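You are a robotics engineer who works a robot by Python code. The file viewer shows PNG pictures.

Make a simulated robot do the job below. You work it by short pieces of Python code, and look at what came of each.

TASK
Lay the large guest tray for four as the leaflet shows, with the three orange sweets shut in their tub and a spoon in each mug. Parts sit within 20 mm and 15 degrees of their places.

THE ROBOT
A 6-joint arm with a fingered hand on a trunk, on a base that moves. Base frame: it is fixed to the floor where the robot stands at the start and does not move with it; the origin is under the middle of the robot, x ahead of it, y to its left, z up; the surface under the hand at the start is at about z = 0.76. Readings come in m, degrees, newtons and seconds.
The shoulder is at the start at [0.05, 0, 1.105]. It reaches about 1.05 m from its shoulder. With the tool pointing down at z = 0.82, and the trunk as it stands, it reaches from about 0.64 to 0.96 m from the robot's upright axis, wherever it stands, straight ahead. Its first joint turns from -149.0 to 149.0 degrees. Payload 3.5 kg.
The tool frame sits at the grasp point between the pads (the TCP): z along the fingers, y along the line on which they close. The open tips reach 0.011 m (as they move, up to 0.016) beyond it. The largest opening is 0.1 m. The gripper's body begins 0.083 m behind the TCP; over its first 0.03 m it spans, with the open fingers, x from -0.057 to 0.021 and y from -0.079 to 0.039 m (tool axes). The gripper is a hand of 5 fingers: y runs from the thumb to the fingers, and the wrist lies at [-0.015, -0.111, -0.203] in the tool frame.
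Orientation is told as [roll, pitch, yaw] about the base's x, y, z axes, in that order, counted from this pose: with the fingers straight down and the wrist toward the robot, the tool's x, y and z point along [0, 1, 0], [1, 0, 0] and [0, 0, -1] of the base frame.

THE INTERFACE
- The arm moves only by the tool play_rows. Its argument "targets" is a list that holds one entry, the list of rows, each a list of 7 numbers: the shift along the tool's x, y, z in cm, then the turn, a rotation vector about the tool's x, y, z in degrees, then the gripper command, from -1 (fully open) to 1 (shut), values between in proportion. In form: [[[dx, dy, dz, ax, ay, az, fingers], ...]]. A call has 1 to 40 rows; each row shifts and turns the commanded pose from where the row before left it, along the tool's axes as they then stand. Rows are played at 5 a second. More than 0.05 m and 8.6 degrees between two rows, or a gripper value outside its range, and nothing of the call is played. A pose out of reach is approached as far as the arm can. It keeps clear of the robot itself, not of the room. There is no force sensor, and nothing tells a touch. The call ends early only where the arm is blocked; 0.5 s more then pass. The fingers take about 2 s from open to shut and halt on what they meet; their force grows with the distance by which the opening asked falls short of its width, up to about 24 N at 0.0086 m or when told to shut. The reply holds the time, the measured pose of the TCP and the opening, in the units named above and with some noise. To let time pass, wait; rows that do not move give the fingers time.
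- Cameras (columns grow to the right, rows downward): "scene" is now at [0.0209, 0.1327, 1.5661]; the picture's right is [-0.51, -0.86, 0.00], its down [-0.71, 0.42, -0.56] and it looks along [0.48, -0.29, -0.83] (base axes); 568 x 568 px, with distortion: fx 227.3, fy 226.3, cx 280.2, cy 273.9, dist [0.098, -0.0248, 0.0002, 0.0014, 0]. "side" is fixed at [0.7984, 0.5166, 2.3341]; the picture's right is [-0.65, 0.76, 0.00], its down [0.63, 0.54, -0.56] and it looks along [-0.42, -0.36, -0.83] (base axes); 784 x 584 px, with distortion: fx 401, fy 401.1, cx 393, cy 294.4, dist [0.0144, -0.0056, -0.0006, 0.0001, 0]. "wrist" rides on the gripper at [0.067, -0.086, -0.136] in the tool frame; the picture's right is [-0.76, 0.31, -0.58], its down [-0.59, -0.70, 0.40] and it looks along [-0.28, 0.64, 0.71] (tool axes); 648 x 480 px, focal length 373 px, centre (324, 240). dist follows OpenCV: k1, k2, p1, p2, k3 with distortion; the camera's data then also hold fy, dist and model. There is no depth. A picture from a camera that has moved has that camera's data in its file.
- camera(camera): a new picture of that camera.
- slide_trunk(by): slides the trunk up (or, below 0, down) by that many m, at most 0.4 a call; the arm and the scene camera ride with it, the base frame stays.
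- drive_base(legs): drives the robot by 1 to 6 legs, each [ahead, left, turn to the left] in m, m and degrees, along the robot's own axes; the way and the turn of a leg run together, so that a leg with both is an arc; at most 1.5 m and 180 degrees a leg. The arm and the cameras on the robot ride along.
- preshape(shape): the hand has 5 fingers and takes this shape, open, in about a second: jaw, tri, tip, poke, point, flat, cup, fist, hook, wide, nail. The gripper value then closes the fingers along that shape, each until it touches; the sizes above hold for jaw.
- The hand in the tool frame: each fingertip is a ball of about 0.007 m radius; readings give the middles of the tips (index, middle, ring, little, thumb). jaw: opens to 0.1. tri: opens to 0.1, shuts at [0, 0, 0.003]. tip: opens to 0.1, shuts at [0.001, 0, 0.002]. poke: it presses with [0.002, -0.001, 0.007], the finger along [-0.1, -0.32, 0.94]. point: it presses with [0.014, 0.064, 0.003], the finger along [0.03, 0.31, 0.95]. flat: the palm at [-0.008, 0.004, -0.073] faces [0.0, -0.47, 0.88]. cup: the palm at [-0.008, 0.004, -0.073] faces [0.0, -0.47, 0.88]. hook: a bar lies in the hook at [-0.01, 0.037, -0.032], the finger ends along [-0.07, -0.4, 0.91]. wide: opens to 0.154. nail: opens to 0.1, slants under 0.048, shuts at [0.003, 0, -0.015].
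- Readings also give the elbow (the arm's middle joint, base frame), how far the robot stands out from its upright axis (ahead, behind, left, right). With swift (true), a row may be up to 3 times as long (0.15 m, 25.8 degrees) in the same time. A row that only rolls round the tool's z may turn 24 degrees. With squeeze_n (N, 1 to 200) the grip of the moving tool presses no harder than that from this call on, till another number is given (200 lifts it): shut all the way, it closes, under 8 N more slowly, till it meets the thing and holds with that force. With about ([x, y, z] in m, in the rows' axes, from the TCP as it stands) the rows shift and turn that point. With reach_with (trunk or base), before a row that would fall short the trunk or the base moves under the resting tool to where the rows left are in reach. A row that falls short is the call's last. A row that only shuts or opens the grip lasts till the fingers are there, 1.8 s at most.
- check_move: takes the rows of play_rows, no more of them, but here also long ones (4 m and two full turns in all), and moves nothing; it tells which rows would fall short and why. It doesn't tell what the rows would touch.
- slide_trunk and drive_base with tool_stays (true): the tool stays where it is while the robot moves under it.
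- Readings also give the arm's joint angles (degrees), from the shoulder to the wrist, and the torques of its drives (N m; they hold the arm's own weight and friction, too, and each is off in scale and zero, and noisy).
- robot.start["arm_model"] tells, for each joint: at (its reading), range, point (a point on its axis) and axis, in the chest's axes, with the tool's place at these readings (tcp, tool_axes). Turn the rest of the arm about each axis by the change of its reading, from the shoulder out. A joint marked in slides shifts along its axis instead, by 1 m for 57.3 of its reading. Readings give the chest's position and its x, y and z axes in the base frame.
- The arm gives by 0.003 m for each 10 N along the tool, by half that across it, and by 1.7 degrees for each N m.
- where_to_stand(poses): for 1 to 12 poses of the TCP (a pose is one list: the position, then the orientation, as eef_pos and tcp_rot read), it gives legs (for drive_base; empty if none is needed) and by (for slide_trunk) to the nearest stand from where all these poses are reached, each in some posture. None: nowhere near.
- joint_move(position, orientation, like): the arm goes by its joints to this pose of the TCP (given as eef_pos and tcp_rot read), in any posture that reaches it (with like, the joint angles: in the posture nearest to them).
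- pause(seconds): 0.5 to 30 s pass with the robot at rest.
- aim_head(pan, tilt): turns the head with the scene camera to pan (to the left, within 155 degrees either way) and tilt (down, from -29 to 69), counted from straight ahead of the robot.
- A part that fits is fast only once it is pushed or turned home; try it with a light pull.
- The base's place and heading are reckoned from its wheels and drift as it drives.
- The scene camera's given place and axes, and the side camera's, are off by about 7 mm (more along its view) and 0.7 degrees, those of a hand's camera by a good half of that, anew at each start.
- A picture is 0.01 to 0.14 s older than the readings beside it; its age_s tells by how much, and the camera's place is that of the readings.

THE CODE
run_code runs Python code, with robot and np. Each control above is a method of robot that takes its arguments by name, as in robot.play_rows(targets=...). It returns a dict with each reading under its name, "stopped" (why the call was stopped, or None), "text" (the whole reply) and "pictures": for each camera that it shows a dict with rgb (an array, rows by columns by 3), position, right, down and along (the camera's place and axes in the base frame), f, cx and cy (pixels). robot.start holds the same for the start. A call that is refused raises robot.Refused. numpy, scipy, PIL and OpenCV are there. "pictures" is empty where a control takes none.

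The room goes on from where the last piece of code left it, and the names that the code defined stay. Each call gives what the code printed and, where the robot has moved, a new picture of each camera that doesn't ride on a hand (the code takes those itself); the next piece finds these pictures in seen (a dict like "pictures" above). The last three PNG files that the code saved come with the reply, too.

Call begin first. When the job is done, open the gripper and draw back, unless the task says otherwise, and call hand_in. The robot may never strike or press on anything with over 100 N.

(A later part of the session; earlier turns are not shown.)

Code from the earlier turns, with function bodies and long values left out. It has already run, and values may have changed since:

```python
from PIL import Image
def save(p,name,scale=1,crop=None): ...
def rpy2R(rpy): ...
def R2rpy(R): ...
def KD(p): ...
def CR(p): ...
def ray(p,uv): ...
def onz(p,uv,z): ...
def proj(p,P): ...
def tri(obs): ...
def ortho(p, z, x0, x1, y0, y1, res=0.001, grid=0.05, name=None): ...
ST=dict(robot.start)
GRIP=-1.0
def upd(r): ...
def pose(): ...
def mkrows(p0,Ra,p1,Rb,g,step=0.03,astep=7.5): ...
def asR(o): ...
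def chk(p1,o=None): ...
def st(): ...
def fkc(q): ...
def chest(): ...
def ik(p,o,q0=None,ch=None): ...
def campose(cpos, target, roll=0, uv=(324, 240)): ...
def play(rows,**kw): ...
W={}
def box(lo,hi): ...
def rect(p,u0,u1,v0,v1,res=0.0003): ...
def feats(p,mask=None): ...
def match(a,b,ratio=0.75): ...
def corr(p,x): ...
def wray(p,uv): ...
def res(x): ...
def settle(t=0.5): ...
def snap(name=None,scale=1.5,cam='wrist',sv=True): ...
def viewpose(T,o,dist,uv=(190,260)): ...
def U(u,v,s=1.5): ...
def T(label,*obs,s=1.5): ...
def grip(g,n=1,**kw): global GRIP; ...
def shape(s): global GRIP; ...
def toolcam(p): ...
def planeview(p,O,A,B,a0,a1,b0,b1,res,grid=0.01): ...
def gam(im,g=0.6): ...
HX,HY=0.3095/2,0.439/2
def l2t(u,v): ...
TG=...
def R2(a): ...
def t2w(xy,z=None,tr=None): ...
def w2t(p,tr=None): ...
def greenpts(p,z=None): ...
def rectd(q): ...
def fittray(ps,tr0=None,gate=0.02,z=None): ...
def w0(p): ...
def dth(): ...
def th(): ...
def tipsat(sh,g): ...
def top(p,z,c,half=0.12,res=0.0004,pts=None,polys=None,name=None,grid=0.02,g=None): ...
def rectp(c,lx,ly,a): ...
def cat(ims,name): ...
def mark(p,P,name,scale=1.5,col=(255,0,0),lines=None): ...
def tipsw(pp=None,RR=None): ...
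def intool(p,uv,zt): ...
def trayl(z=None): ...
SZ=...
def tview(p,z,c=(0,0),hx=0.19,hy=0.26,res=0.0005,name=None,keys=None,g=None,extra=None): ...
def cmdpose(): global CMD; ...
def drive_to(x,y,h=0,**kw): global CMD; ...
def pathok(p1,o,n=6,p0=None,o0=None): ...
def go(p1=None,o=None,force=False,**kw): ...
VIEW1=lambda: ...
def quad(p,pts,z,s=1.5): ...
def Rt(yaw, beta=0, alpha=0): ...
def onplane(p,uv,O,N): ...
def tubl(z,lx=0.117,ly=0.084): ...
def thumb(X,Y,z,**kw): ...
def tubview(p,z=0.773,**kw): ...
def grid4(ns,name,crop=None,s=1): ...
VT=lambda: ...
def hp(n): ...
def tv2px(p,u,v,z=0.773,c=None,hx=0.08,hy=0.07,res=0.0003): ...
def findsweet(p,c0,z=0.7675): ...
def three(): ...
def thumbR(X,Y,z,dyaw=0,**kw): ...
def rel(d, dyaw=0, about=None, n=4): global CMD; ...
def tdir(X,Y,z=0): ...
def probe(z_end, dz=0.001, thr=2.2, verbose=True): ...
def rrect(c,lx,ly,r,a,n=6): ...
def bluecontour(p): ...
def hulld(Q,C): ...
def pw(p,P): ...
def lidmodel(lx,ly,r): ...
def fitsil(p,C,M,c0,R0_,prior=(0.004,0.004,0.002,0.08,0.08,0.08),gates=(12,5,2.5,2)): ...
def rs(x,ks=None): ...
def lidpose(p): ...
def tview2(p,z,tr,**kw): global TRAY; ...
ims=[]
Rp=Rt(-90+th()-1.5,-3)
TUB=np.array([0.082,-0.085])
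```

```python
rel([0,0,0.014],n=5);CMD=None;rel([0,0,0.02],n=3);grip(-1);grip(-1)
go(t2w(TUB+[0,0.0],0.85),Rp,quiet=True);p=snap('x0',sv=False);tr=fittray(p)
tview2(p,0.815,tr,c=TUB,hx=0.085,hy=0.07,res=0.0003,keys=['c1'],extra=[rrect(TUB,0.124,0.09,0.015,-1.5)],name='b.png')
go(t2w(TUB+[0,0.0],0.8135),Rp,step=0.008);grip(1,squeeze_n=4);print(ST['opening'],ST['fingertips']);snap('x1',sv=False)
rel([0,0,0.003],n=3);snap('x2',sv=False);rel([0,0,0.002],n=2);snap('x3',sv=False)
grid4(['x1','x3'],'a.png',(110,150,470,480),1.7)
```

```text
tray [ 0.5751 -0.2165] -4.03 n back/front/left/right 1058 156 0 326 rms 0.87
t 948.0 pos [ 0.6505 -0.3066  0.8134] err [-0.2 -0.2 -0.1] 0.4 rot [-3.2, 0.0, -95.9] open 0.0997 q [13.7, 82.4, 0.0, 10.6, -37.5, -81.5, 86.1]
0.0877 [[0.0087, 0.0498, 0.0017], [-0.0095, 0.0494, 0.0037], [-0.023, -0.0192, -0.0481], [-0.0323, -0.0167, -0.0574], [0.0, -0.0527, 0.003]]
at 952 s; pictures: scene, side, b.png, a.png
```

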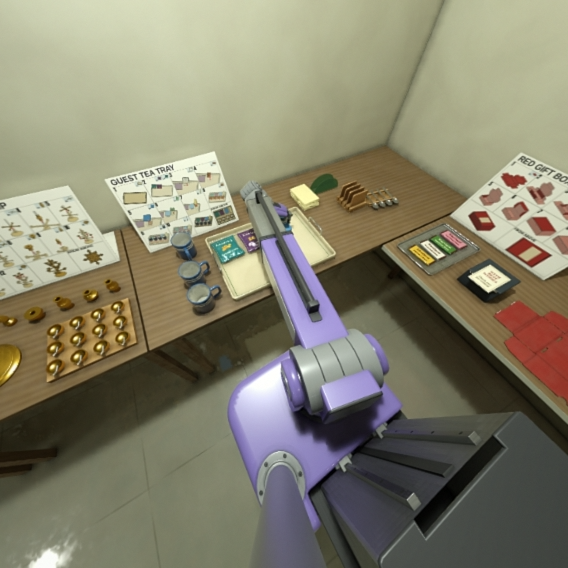

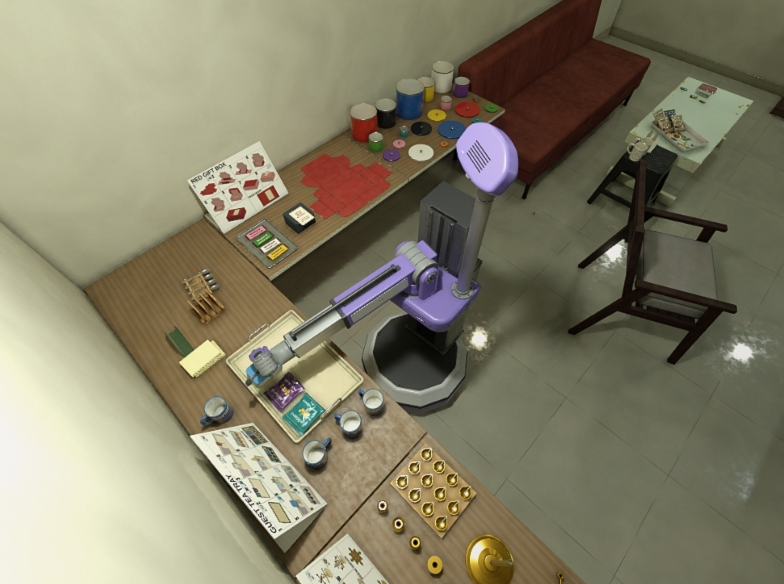

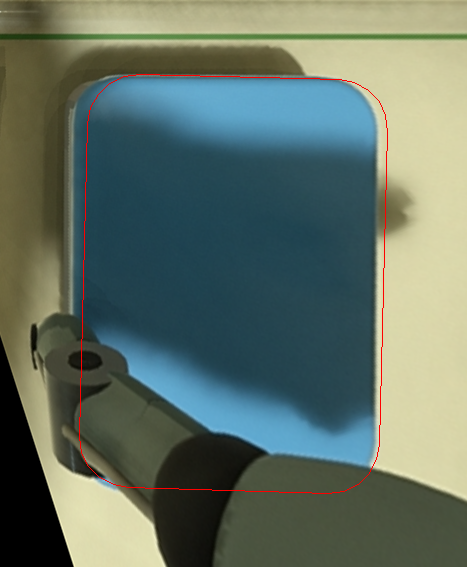

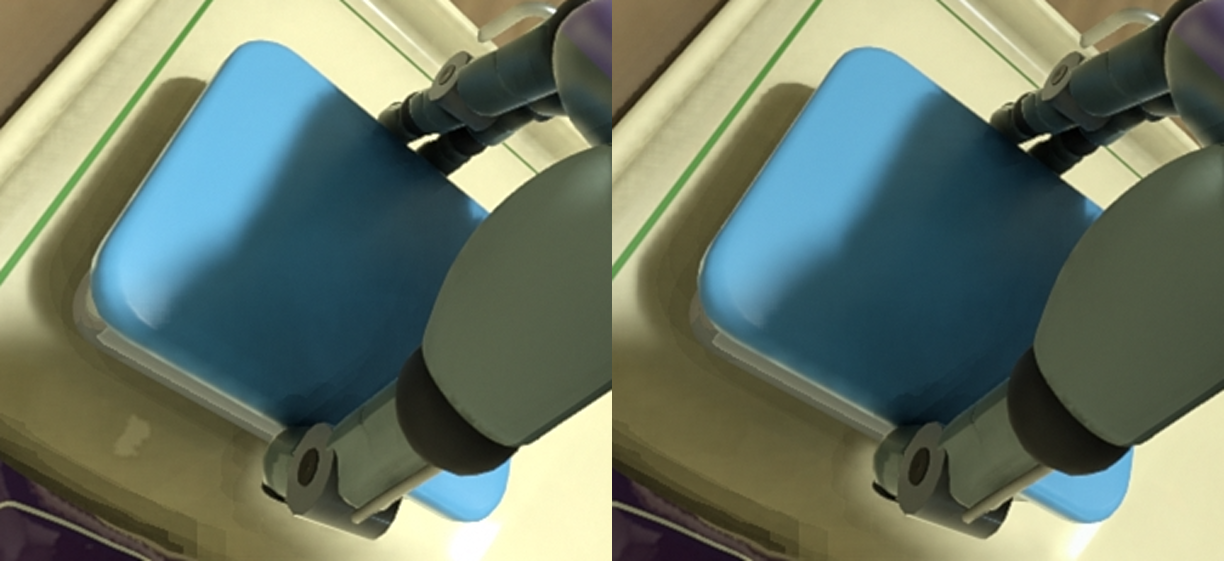

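```python
grip(1,squeeze_n=8);rel([0,0,0.007],n=5);snap('x2',sv=False);print(ST['opening'],ST['fingertips'],ST['eef_pos'])
grid4(['x1','x3','x2'],'a.png',(120,240,320,440),3)
```

```text
0.0872 [[0.0087, 0.0498, 0.0017], [-0.0092, 0.0492, 0.0041], [-0.0226, -0.0201, -0.0554], [-0.0322, -0.0168, -0.062], [0.0, -0.0527, 0.003]] [0.6498, -0.3085, 0.8245]
at 955 s; pictures: scene, side, a.png
```

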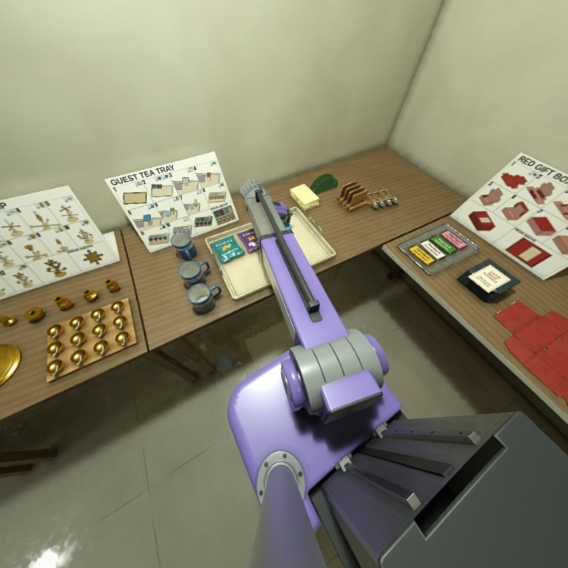

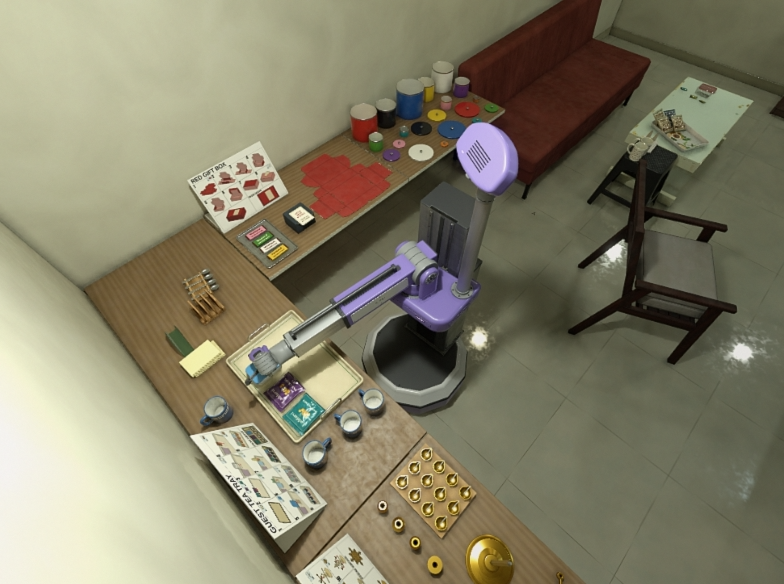

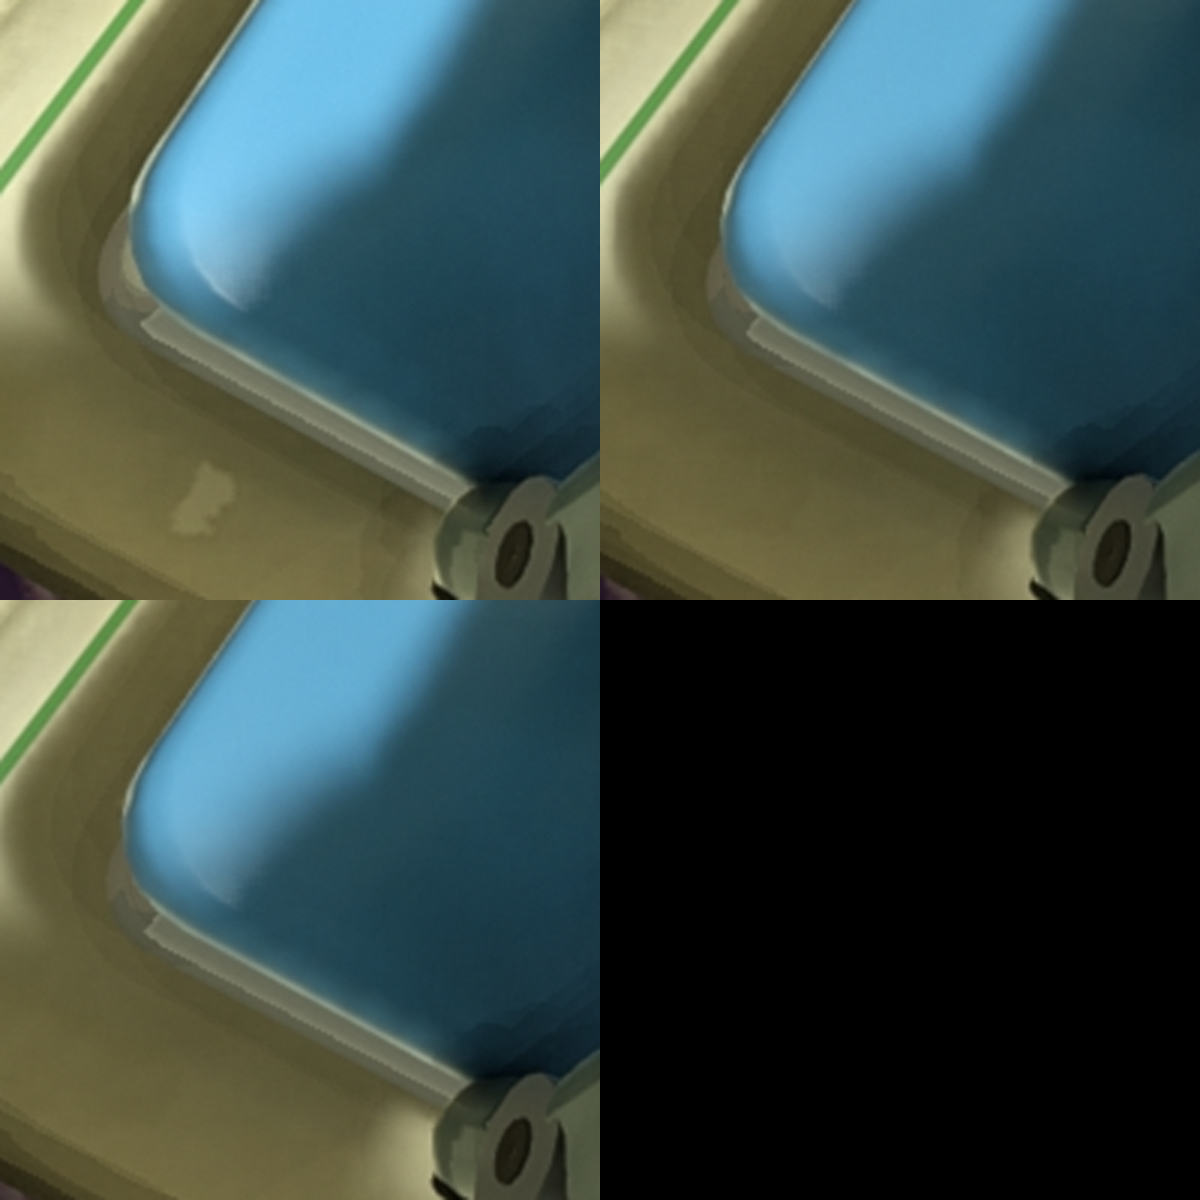

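```python
rel(tdir(0,-0.001,-0.007),n=5);rel([0,0,-0.0035],n=4);print(ST['joint torques'],ST['eef_pos'])
grip(-1,squeeze_n=200);rel([0,0,0.06],n=5);VT();p=snap('q1',sv=False);tr=fittray(p)
tview2(p,0.815,tr,c=TUB,hx=0.085,hy=0.07,res=0.0004,keys=['tub'],name='b.png')
go([0.66,-0.35,1.0],[0,5,-40],quiet=True);shape('jaw')
drive_to(0.03,-0.25,0.0)
go([0.66,-0.42,0.97],[0,10,-45],quiet=True);p=snap('n0',sv=False);TRAY=fittray(p)
go([0.74,-0.66,0.95],[0,5,-50],quiet=True);snap('n1')
go([0.78,-0.62,0.93],[0,-5,-80],quiet=True);snap('n2')
```

```text
[-0.59, 17.31, -0.11, -5.39, -1.01, -0.03, -0.05] [0.6495, -0.3087, 0.8162]
t 965.1 pos [ 0.6451 -0.3332  0.919 ] err [-1.8 -2.  -1. ] 0.3 rot [0.0, 14.7, -50.1] open 0.0998 q [24.0, 93.6, 0.0, 9.1, -9.7, -73.5, 26.8]
tray [ 0.5754 -0.2165] -4.1 n back/front/left/right 602 0 0 397 rms 0.72
t 969.8 pos [0.7315, -0.5582, 1.0008] rot [0.1, 4.8, -39.3] open 0.0998 q [25.0, 99.9, 0.0, 8.6, -8.2, -68.7, 15.6] base [0.0332, -0.2533, 0.6] trunk [-0.6, 0.11]
tray [ 0.5755 -0.22  ] -4.13 n back/front/left/right 439 0 0 434 rms 0.72
at 977 s; pictures: scene, side, b.png, n1.png, n2.png
```

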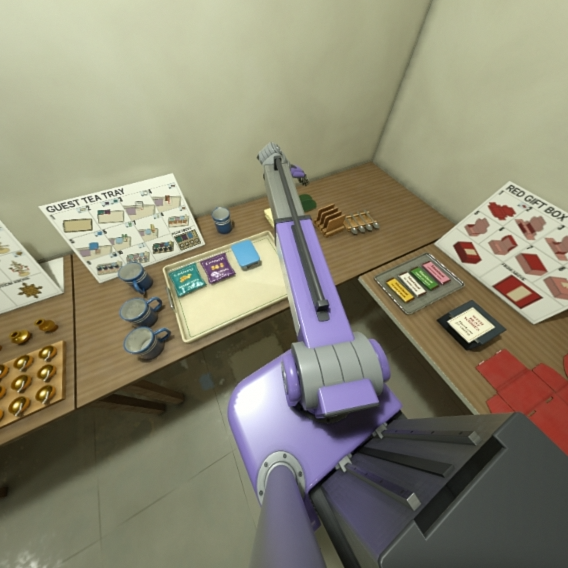

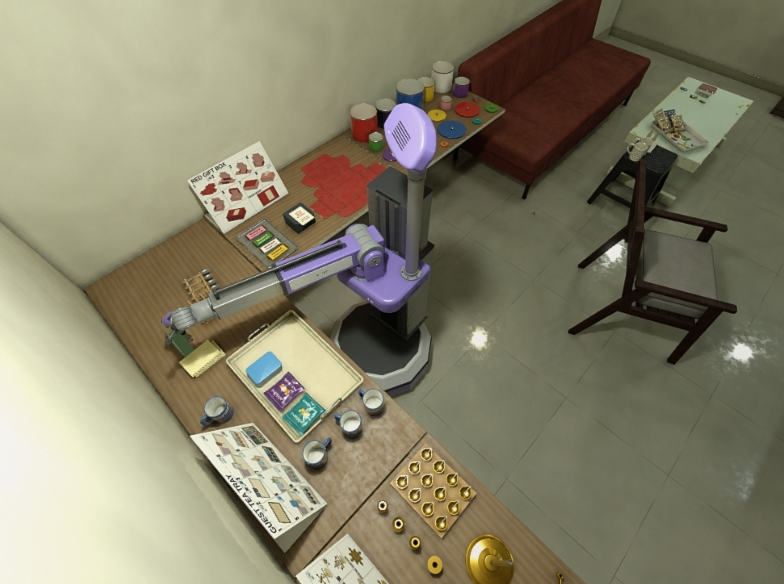

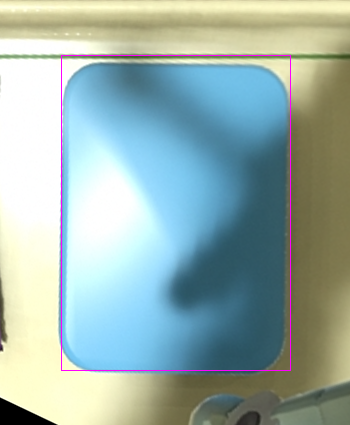

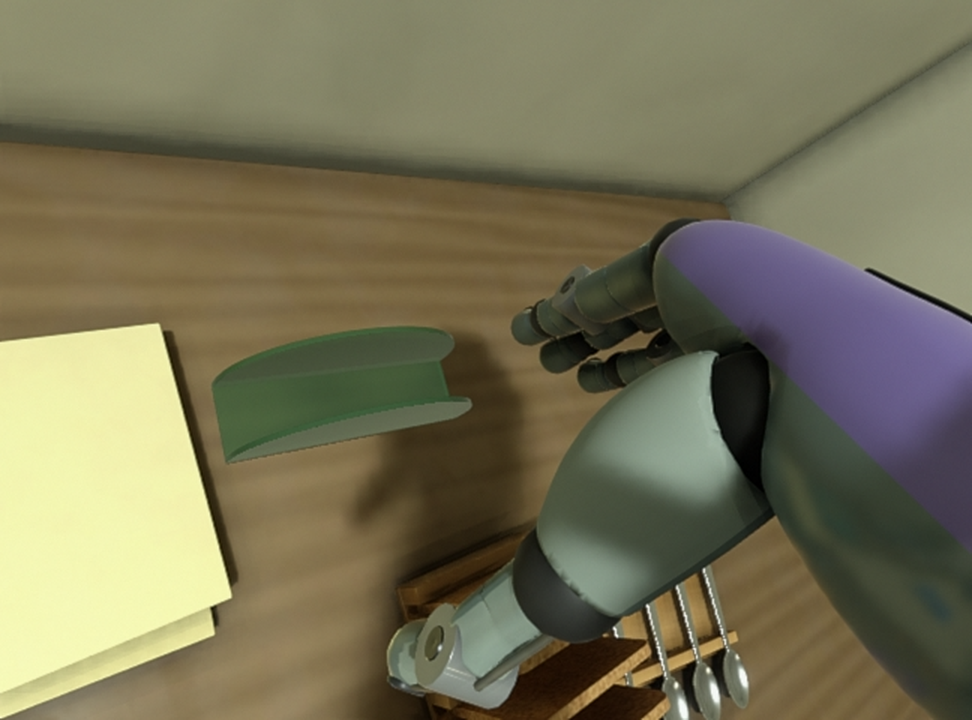

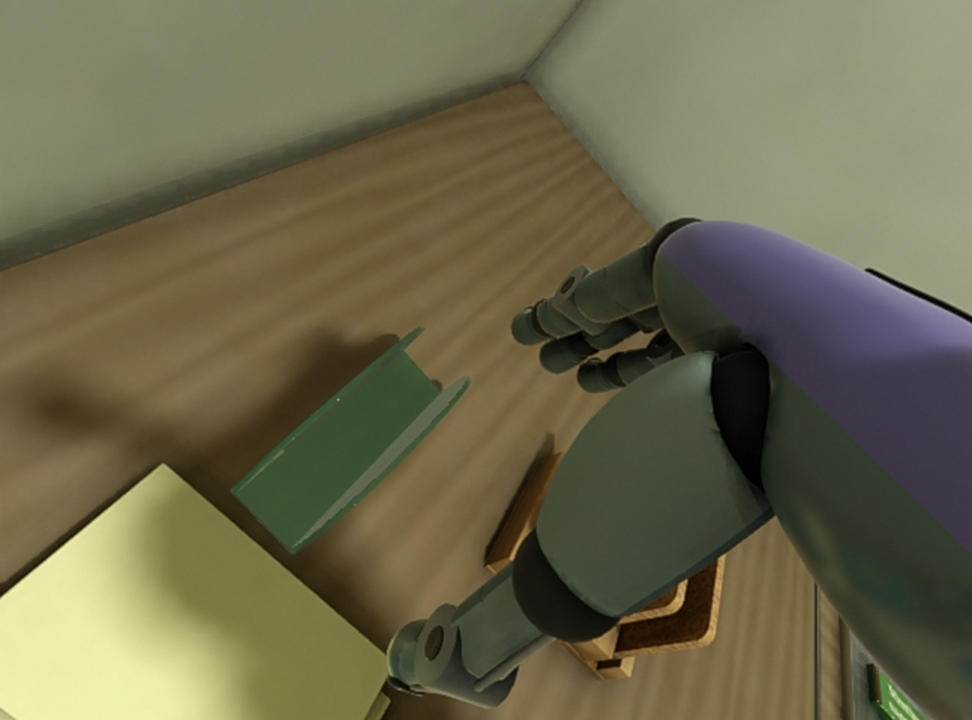

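```python
a=T('lf',('n1',213,385),('n2',231,491));b=T('ln',('n1',226,463),('n2',294,554))
T('rf',('n1',440,360),('n2',403,349));T('rn',('n1',449,398),('n2',437,393))
T('nap br',('n1',159,324),('n2',164,464));T('nap fr',('n1',231,598),('n2',388,657))
cat([top(W[n],0.763,[0.79,-0.695],half=0.1,res=0.0004,g=0.7) for n in('n1','n2')],'a.png')
```

```text
lf [ 0.8298 -0.6283  0.7655] [0.6 0.6]
ln [ 0.7853 -0.623   0.7687] [0.2 0.2]
rf [ 0.8138 -0.7766  0.7679] [0.2 0.2]
rn [ 0.7809 -0.7558  0.7872] [4. 4.]
nap br [ 0.8576 -0.6055  0.7977] [0.3 0.3]
nap fr [ 0.7211 -0.6057  0.7874] [1.3 1.3]
at 977 s; pictures: a.png
```

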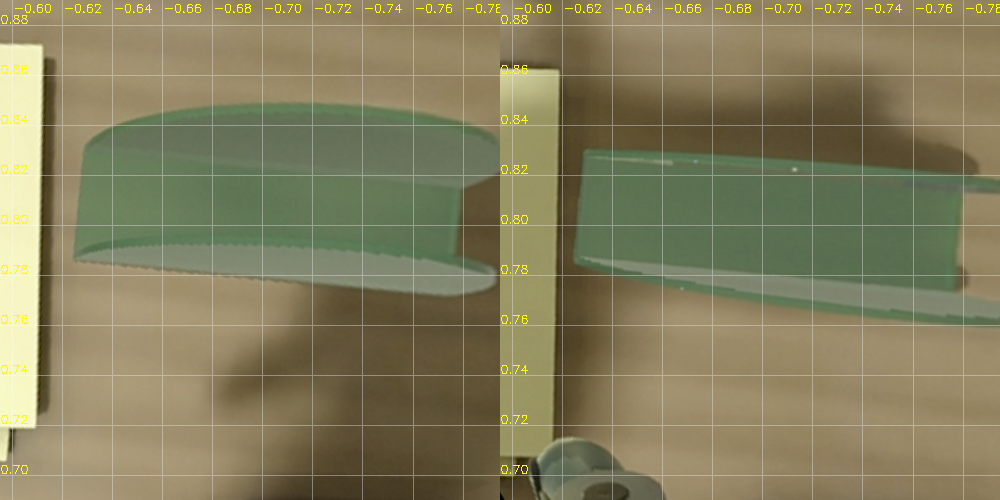

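```python
HC=np.array([0.801,-0.7025]);ha=-5.3;u_=np.r_[R2(np.radians(ha))@[0,-1],0];n_=np.r_[R2(np.radians(ha))@[1,0],0]
im1=planeview(W['n0'],np.r_[HC,0.76]-n_*0.022,u_,[0,0,-1],-0.1,0.1,-0.1,0.01,0.0004)
im2=planeview(W['v1'],np.r_[HC+[-0.0007,0.004],0.76]-n_*0.022,u_,[0,0,-1],-0.1,0.1,-0.1,0.01,0.0004)
cat([gam(im1),gam(im2)],'a.png')
go([0.66,-0.55,0.9],[0,-15,-20],quiet=True);p=snap('n3')
```

```text
at 980 s; pictures: scene, side, a.png, n3.png
```

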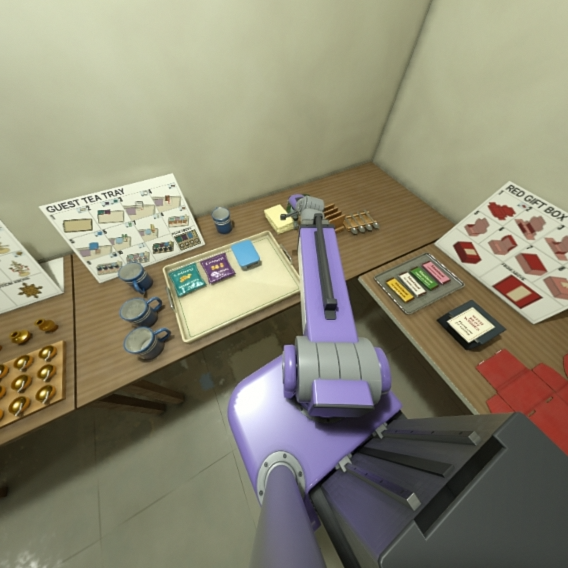

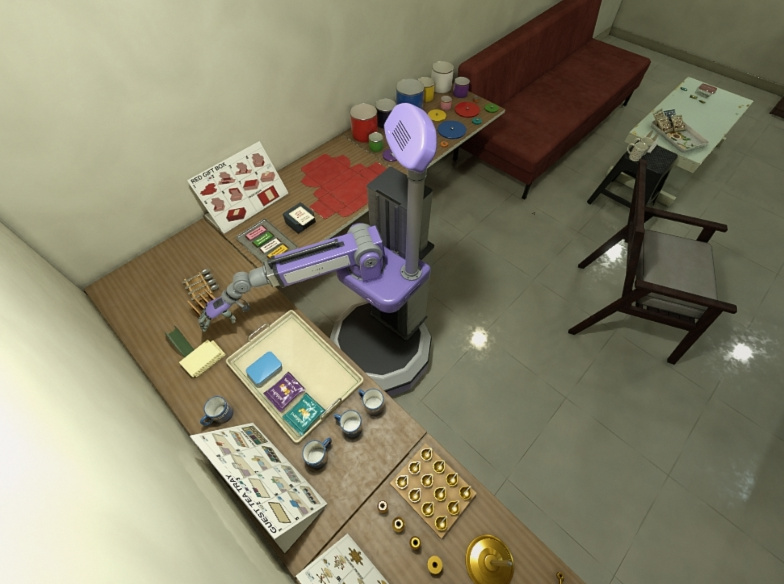

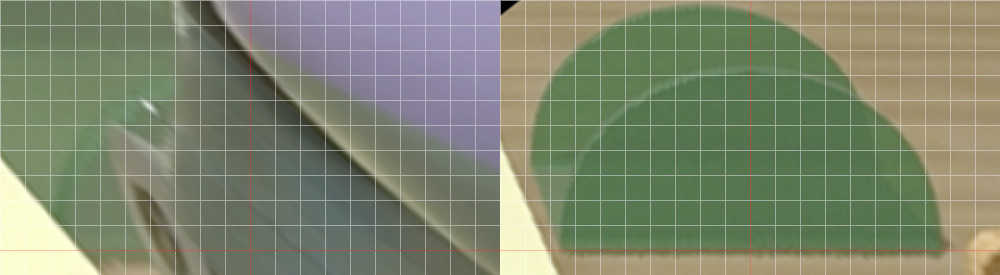

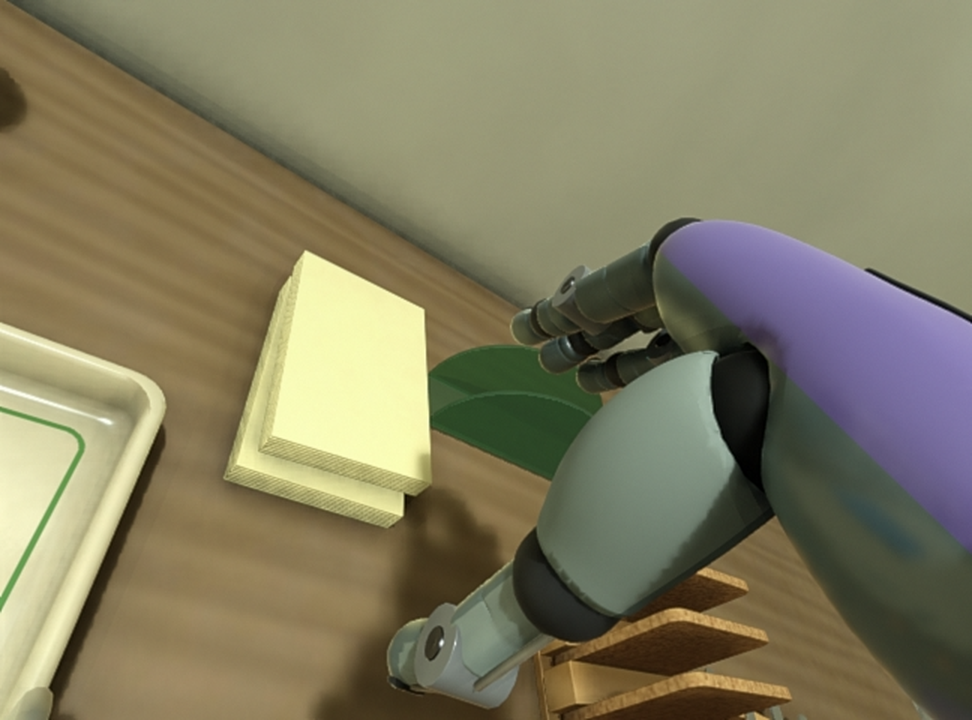

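```python
shape('tri');R=Rt(ha,0);pg=np.r_[HC,0.8165]
go([0.74,-0.62,0.93],[0,0,-10],g=-0.4,quiet=True);go(pg+[0,0,0.08],R);p=snap('x0',sv=False)
top(p,0.763,HC,half=0.1,res=0.0004,polys=[rectp(HC,0.0455,0.152,ha)],name='b.png',g=0.8)
go(pg,R,step=0.012);grip(1,squeeze_n=6);grip(1);print(ST['opening'],ST['fingertips']);snap('x1',sv=False)
go(pg+[0,0,0.03],R,step=0.008);snap('x2',sv=False)
grid4(['x1','x2'],'a.png',(110,120,470,480),1.5)
```

```text
t 984.0 pos [ 0.8    -0.7006  0.8964] err [-1.   1.9 -0.1] 0.1 rot [0.0, 0.0, -5.4] open 0.0701 q [37.4, 89.7, 0.0, 15.7, 21.5, -58.7, -37.4]
t 986.5 pos [ 0.8009 -0.702   0.8166] err [-0.1  0.5  0.1] 0.1 rot [0.0, 0.0, -5.4] open 0.0701 q [37.4, 83.6, 0.0, 16.1, 23.1, -53.1, -40.3]
0.0391 [[0.0096, 0.0251, 0.0043], [-0.0089, 0.0253, 0.0044], [-0.023, -0.019, -0.0556], [-0.0314, -0.0164, -0.0623], [-0.0004, -0.0318, 0.0031]]
t 991.6 pos [ 0.8021 -0.7018  0.8455] err [ 1.1  0.7 -1. ] 0.4 rot [0.1, 0.1, -4.9] open 0.0391 q [37.4, 85.8, 0.0, 16.0, 22.7, -55.4, -39.7]
at 992 s; pictures: scene, side, b.png, a.png
```

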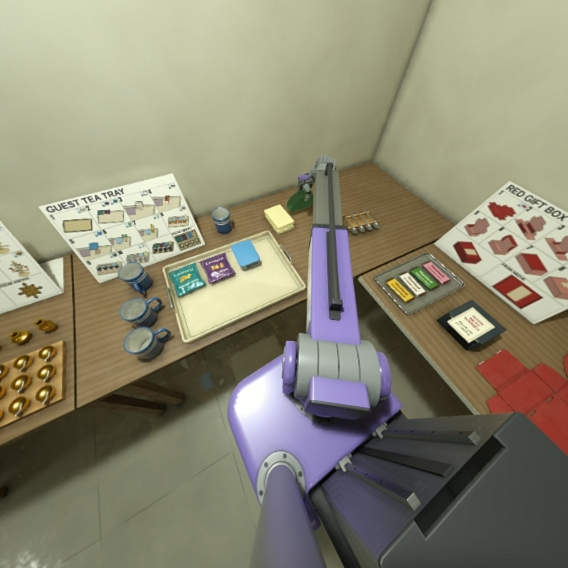

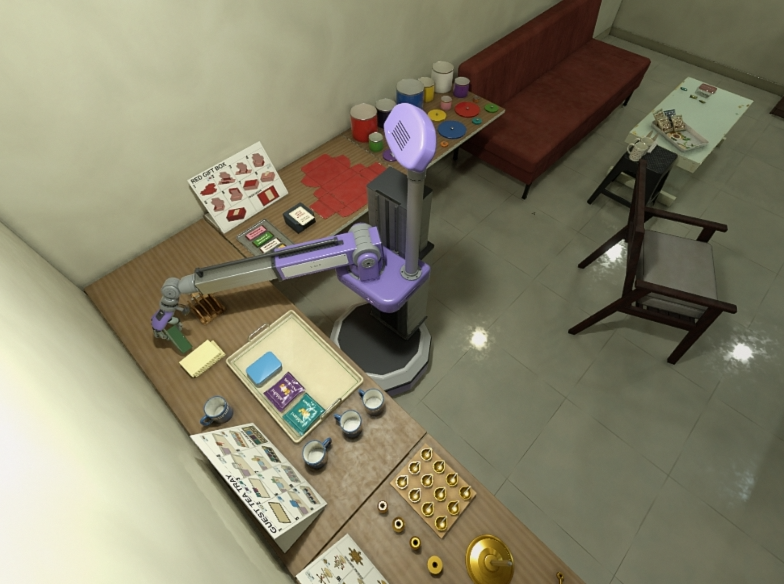

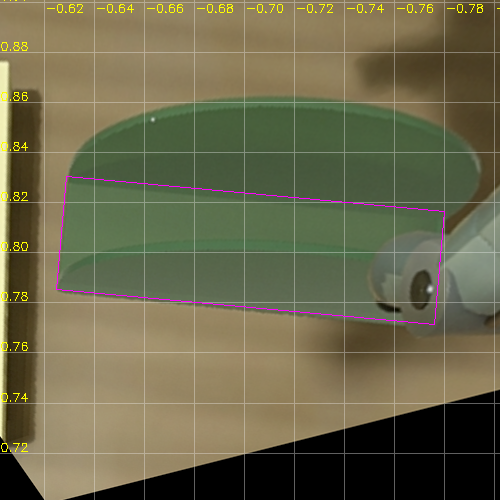

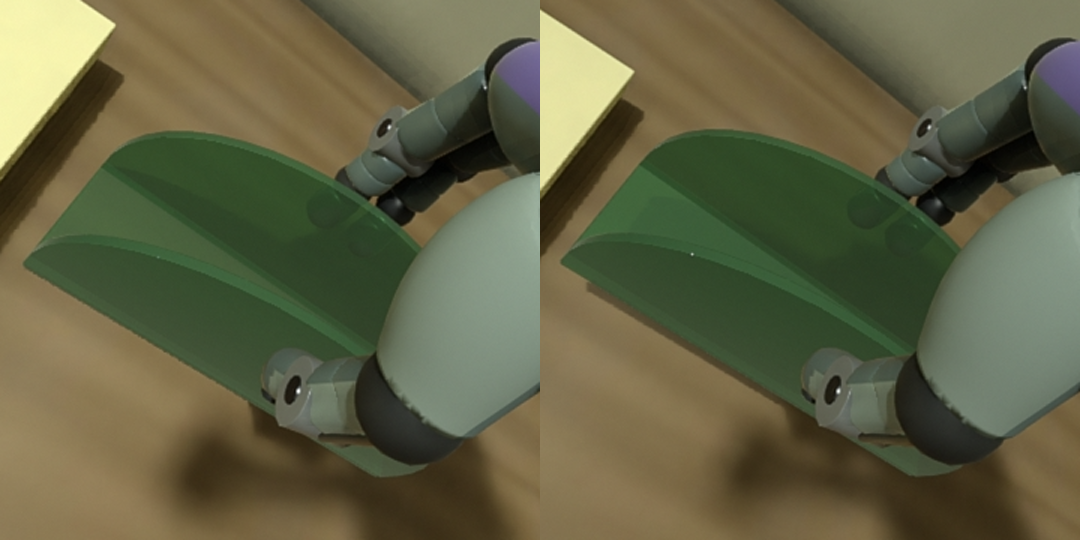

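```python
go(pg+[0,0,0.11],R,step=0.02,quiet=True)
Rp=Rt(-90+th(),0);HO=np.array([0,-0.003,0]);pp=t2w(TG['holder'],0.8225)-Rp@HO
go([0.72,-0.52,0.93],[0,0,-55],step=0.02,astep=5,quiet=True);go(pp+[0,0,0.09],Rp,step=0.02,astep=5);go(pp+[0,0,0.012],Rp,step=0.012);p=snap('x0',sv=False);tr=fittray(p)
tview2(p,0.779,tr,c=TG['holder'],hx=0.1,hy=0.08,res=0.0004,keys=['holder'],name='b.png',g=0.8);
```

```text
t 999.1 pos [ 0.6404 -0.4145  0.9119] err [ 0.8 -0.2 -0.6] 0.3 rot [-0.3, 0.1, -94.2] open 0.0398 q [5.8, 91.1, 0.0, 4.1, -36.9, -90.4, 88.4]
t 1002.0 pos [ 0.6401 -0.4148  0.8352] err [ 0.5 -0.5  0.7] 0.2 rot [-0.2, 0.0, -94.2] open 0.0386 q [5.7, 83.2, 0.0, 4.3, -37.2, -84.0, 93.2]
tray [ 0.5773 -0.2215] -4.74 n back/front/left/right 174 63 0 231 rms 0.92
at 1002 s; pictures: scene, side, b.png
```

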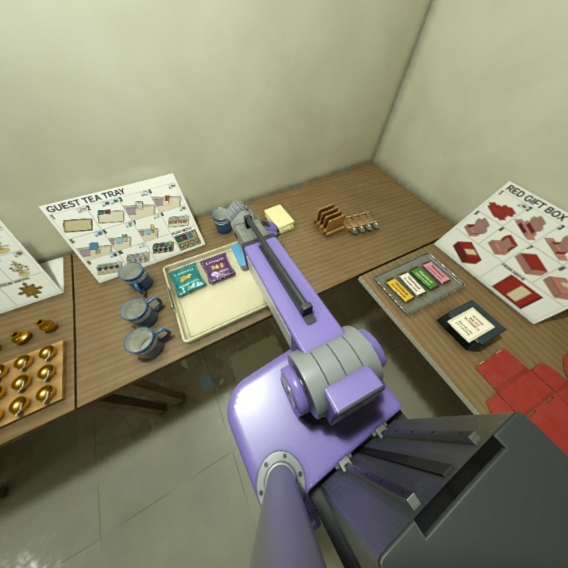

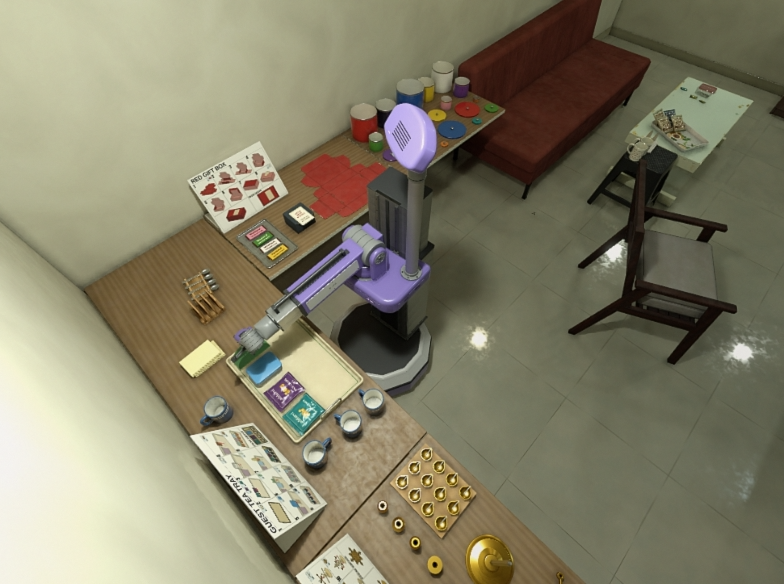

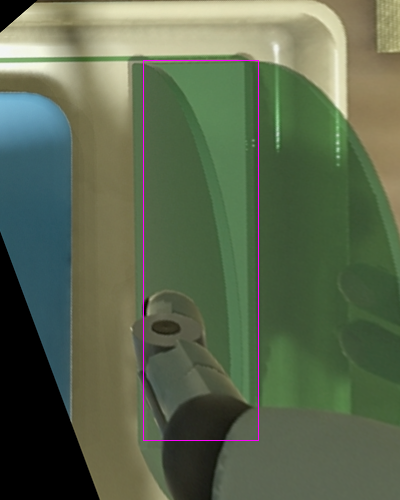

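```python
st()
print(TRAY, pp, GRIP)
snap('h9')
```

```text
t 1002.0 pos [0.6401, -0.4148, 0.8352] rot [-0.2, 0.0, -94.2] open 0.0386 q [5.7, 83.2, 0.0, 4.3, -37.2, -84.0, 93.2] base [0.0332, -0.2531, 0.6] trunk [-0.6, 0.11]
[ 0.5755 -0.22   -0.072 ] [ 0.6396 -0.4143  0.8225] 1.0
at 1002 s; pictures: h9.png
```

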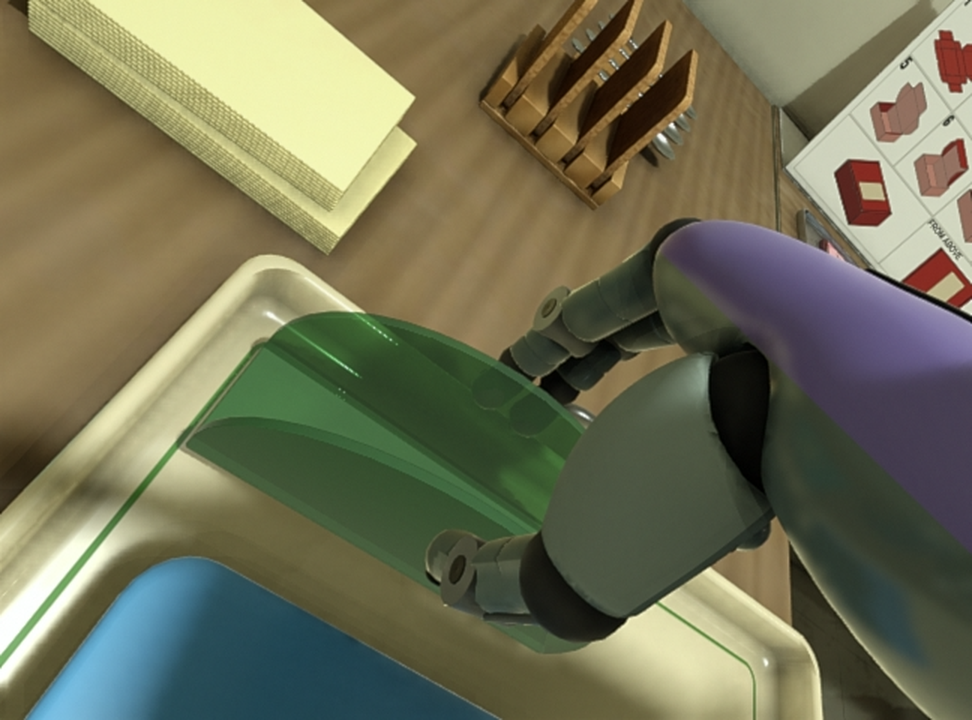

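```python
tr=fittray(W['h9'])
a=tview(W['h9'],0.7655+0.0127,c=(0.08,-0.18),hx=0.11,hy=0.07,res=0.0003,keys=['holder'] if 'holder' in SZ else None)
b=tview2(W['h9'],0.7655+0.0127,tr,c=(0.08,-0.18),hx=0.11,hy=0.07,res=0.0003,keys=['holder'] if 'holder' in SZ else None)
c=tview(W['h9'],0.7655,c=(0.08,-0.18),hx=0.11,hy=0.07,res=0.0003,keys=[],extra=[rectp((0,0),2*HX,2*HY,0)])
Image.fromarray(np.hstack([a,b,c])).save('v.png');print(SZ,TG)
```

```text
tray [ 0.5775 -0.2217] -4.81 n back/front/left/right 173 62 0 229 rms 0.91
{'teal': (0.1275, 0.111), 'purple': (0.1275, 0.111), 'tub': (0.126, 0.0915), 'holder': (0.152, 0.046), 'c1': (0.092, 0.092), 'c2': (0.092, 0.092), 'c3': (0.092, 0.092), 'c4': (0.092, 0.092)} {'teal': array([0.0814, 0.1656]), 'purple': array([0.0812, 0.0448]), 'tub': array([ 0.0819, -0.0853]), 'holder': array([ 0.0779, -0.1862]), 'c1': array([-0.0746,  0.1692]), 'c2': array([-0.0742,  0.0574]), 'c3': array([-0.0743, -0.0543]), 'c4': array([-0.0739, -0.1663])}
at 1002 s; pictures: v.png
```

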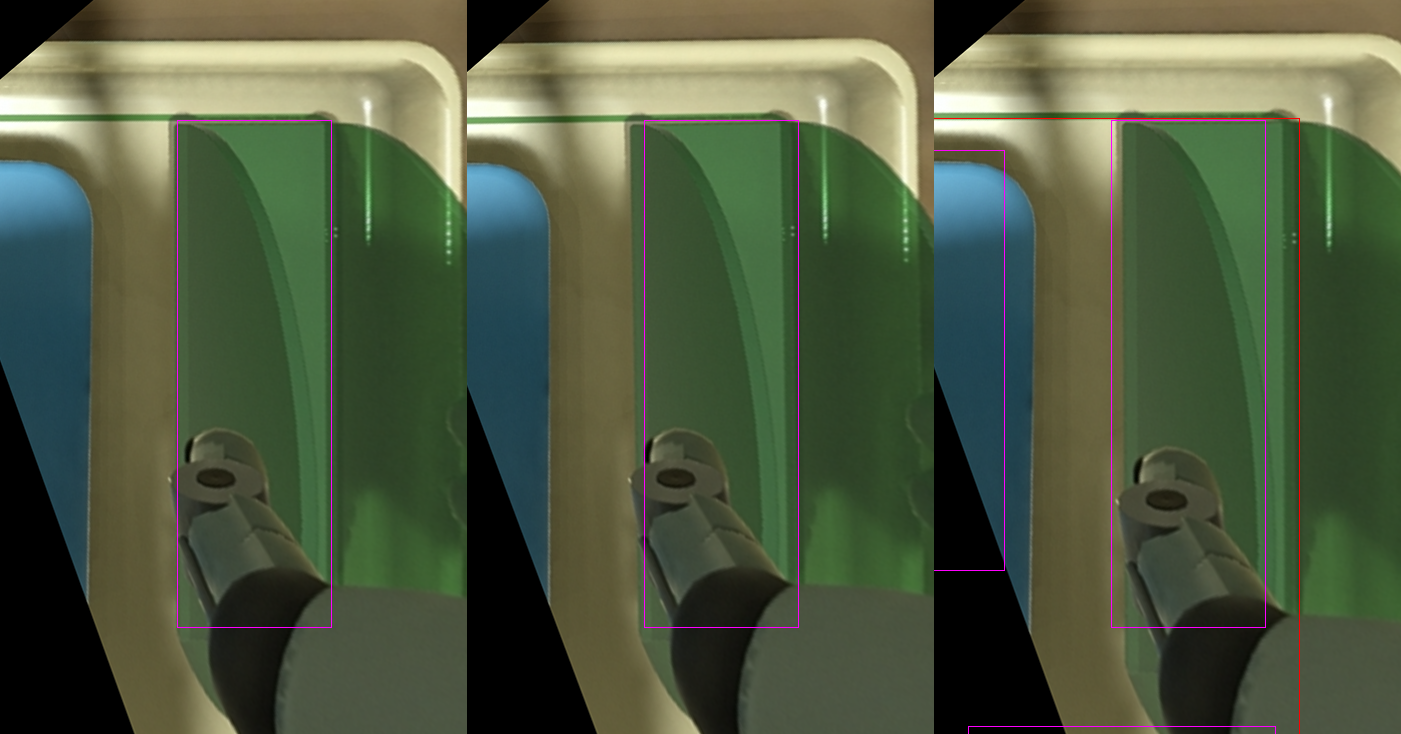

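```python
rel(tdir(0,-0.0015,-0.008),n=4);st();print(ST['joint torques'])
probe(0.8215,0.001)
st()
grip(0.1,squeeze_n=200);grip(-0.1);st()
snap('h10')
p,R_=pose();go(p+[0,0,0.10],R_,step=0.015);st()
snap('h11')
```

```text
t 1003.6 pos [0.6403, -0.4165, 0.8269] rot [-0.3, 0.0, -94.2] open 0.0387 q [5.9, 82.3, 0.0, 4.4, -37.2, -83.2, 93.6] base [0.0332, -0.2531, 0.6] trunk [-0.6, 0.11]
[-0.2, 14.84, 0.2, -5.3, -1.1, 0.0, -0.02]
0.8257 0.8259 14.96 | 0.8247 0.8242 14.33 | 0.8237 0.8234 14.29 | 0.8227 0.8241 14.59 | 0.8217 0.8212 15.0 | 0.8207 0.8212 13.09 | 
t 1010.1 pos [0.6403, -0.4177, 0.8212] rot [-0.1, 0.1, -94.3] open 0.0397 q [6.0, 81.8, 0.0, 4.4, -37.2, -82.7, 93.9] base [0.0332, -0.2531, 0.6] trunk [-0.6, 0.11]
t 1013.0 pos [0.6411, -0.4162, 0.8201] rot [-0.1, 0.1, -94.3] open 0.0551 q [6.0, 81.7, 0.0, 4.5, -37.3, -82.7, 93.9] base [0.0332, -0.2531, 0.6] trunk [-0.6, 0.11]
t 1015.4 pos [ 0.6421 -0.4177  0.921 ] err [ 1.  -1.5  0.9] 0.3 rot [0.0, 0.2, -94.0] open 0.0551 q [6.0, 92.1, 0.0, 4.2, -36.9, -91.0, 87.6]
t 1015.4 pos [0.6421, -0.4177, 0.921] rot [0.0, 0.2, -94.0] open 0.0551 q [6.0, 92.1, 0.0, 4.2, -36.9, -91.0, 87.6] base [0.0332, -0.2531, 0.6] trunk [-0.6, 0.11]
at 1015 s; pictures: scene, side, h10.png, h11.png
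```

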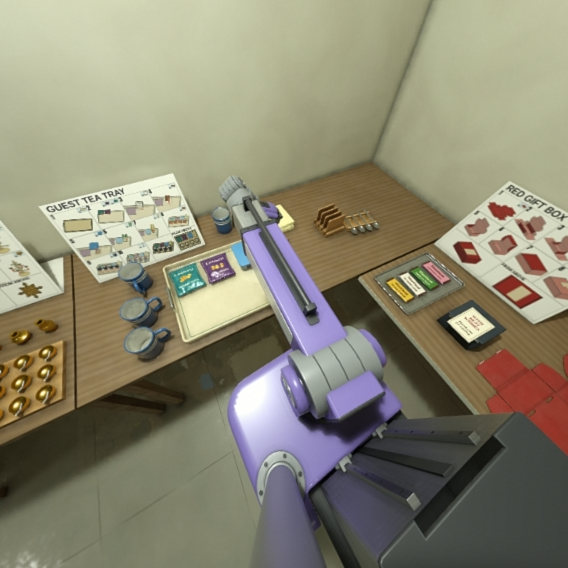

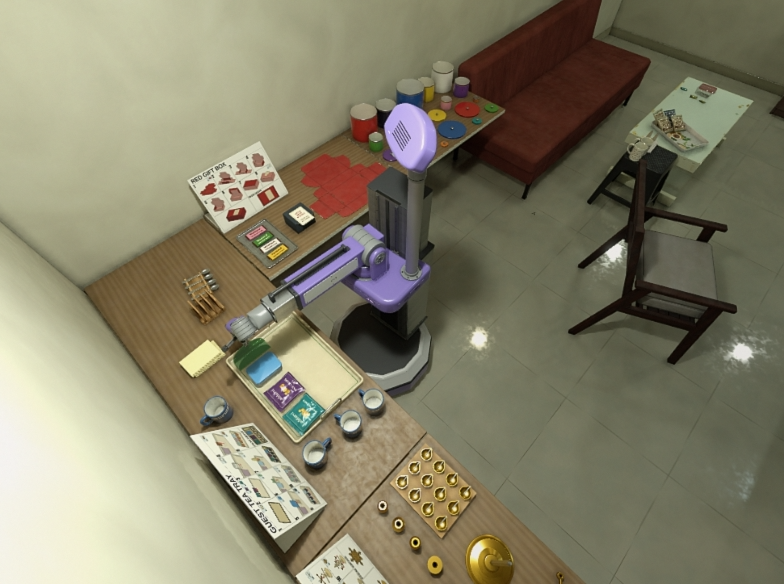

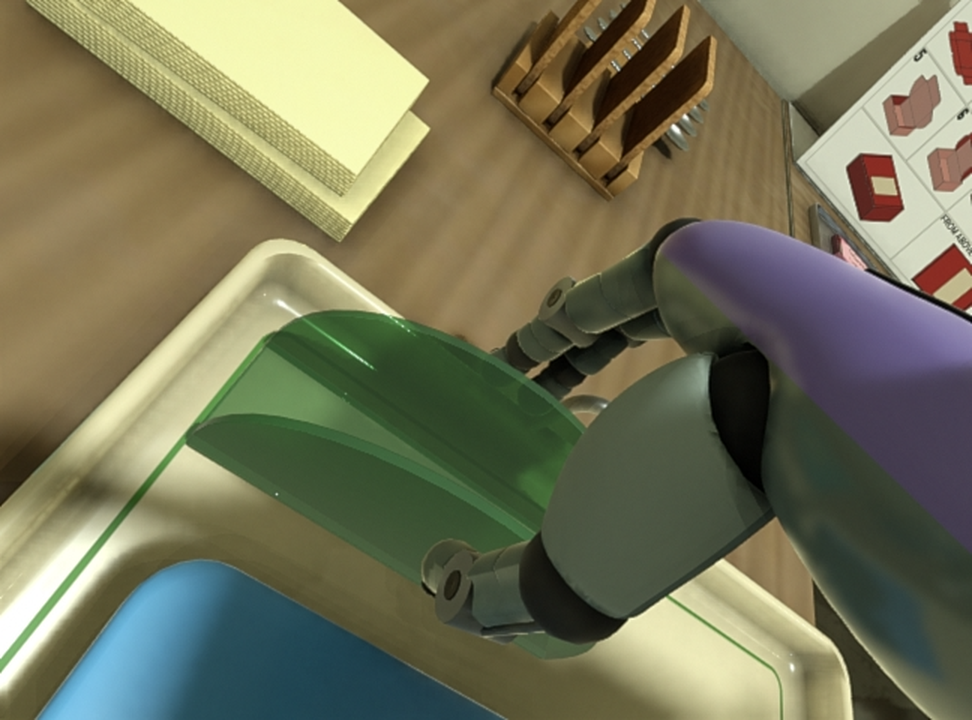

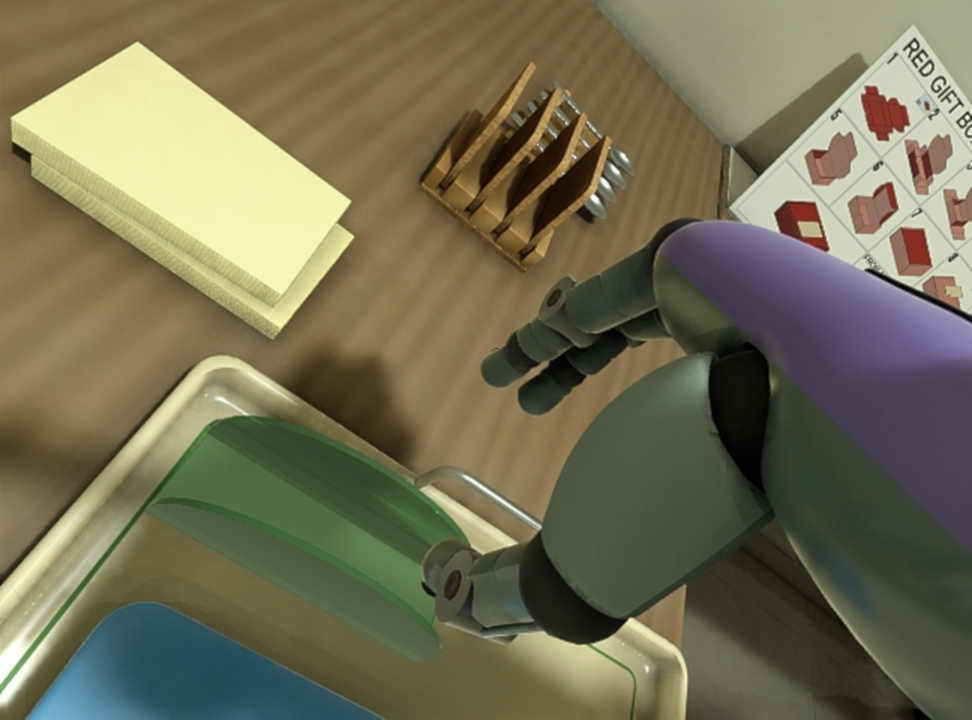

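```python
go([0.66,-0.42,0.97],[0,10,-45]);snap('h12')
tr=fittray(W['h12'])
a=tview2(W['h12'],0.7655,tr,c=(0.08,-0.16),hx=0.11,hy=0.1,res=0.0003,keys=['holder'],extra=[rectp((0,0),2*HX,2*HY,0)])
b=tview(W['h12'],0.7655,c=(0.08,-0.16),hx=0.11,hy=0.1,res=0.0003,keys=['holder'],extra=[rectp((0,0),2*HX,2*HY,0)])
Image.fromarray(np.hstack([a,b])).save('v.png')
```

```text
t 1017.6 pos [ 0.6605 -0.4212  0.9705] err [ 0.5 -1.2  0.5] 0.4 rot [0.4, 9.8, -44.9] open 0.0551 q [14.4, 99.1, 0.0, 3.0, -13.8, -75.6, 31.8]
tray [ 0.5766 -0.2199] -4.39 n back/front/left/right 259 0 0 96 rms 0.66
at 1018 s; pictures: scene, side, h12.png, v.png
```

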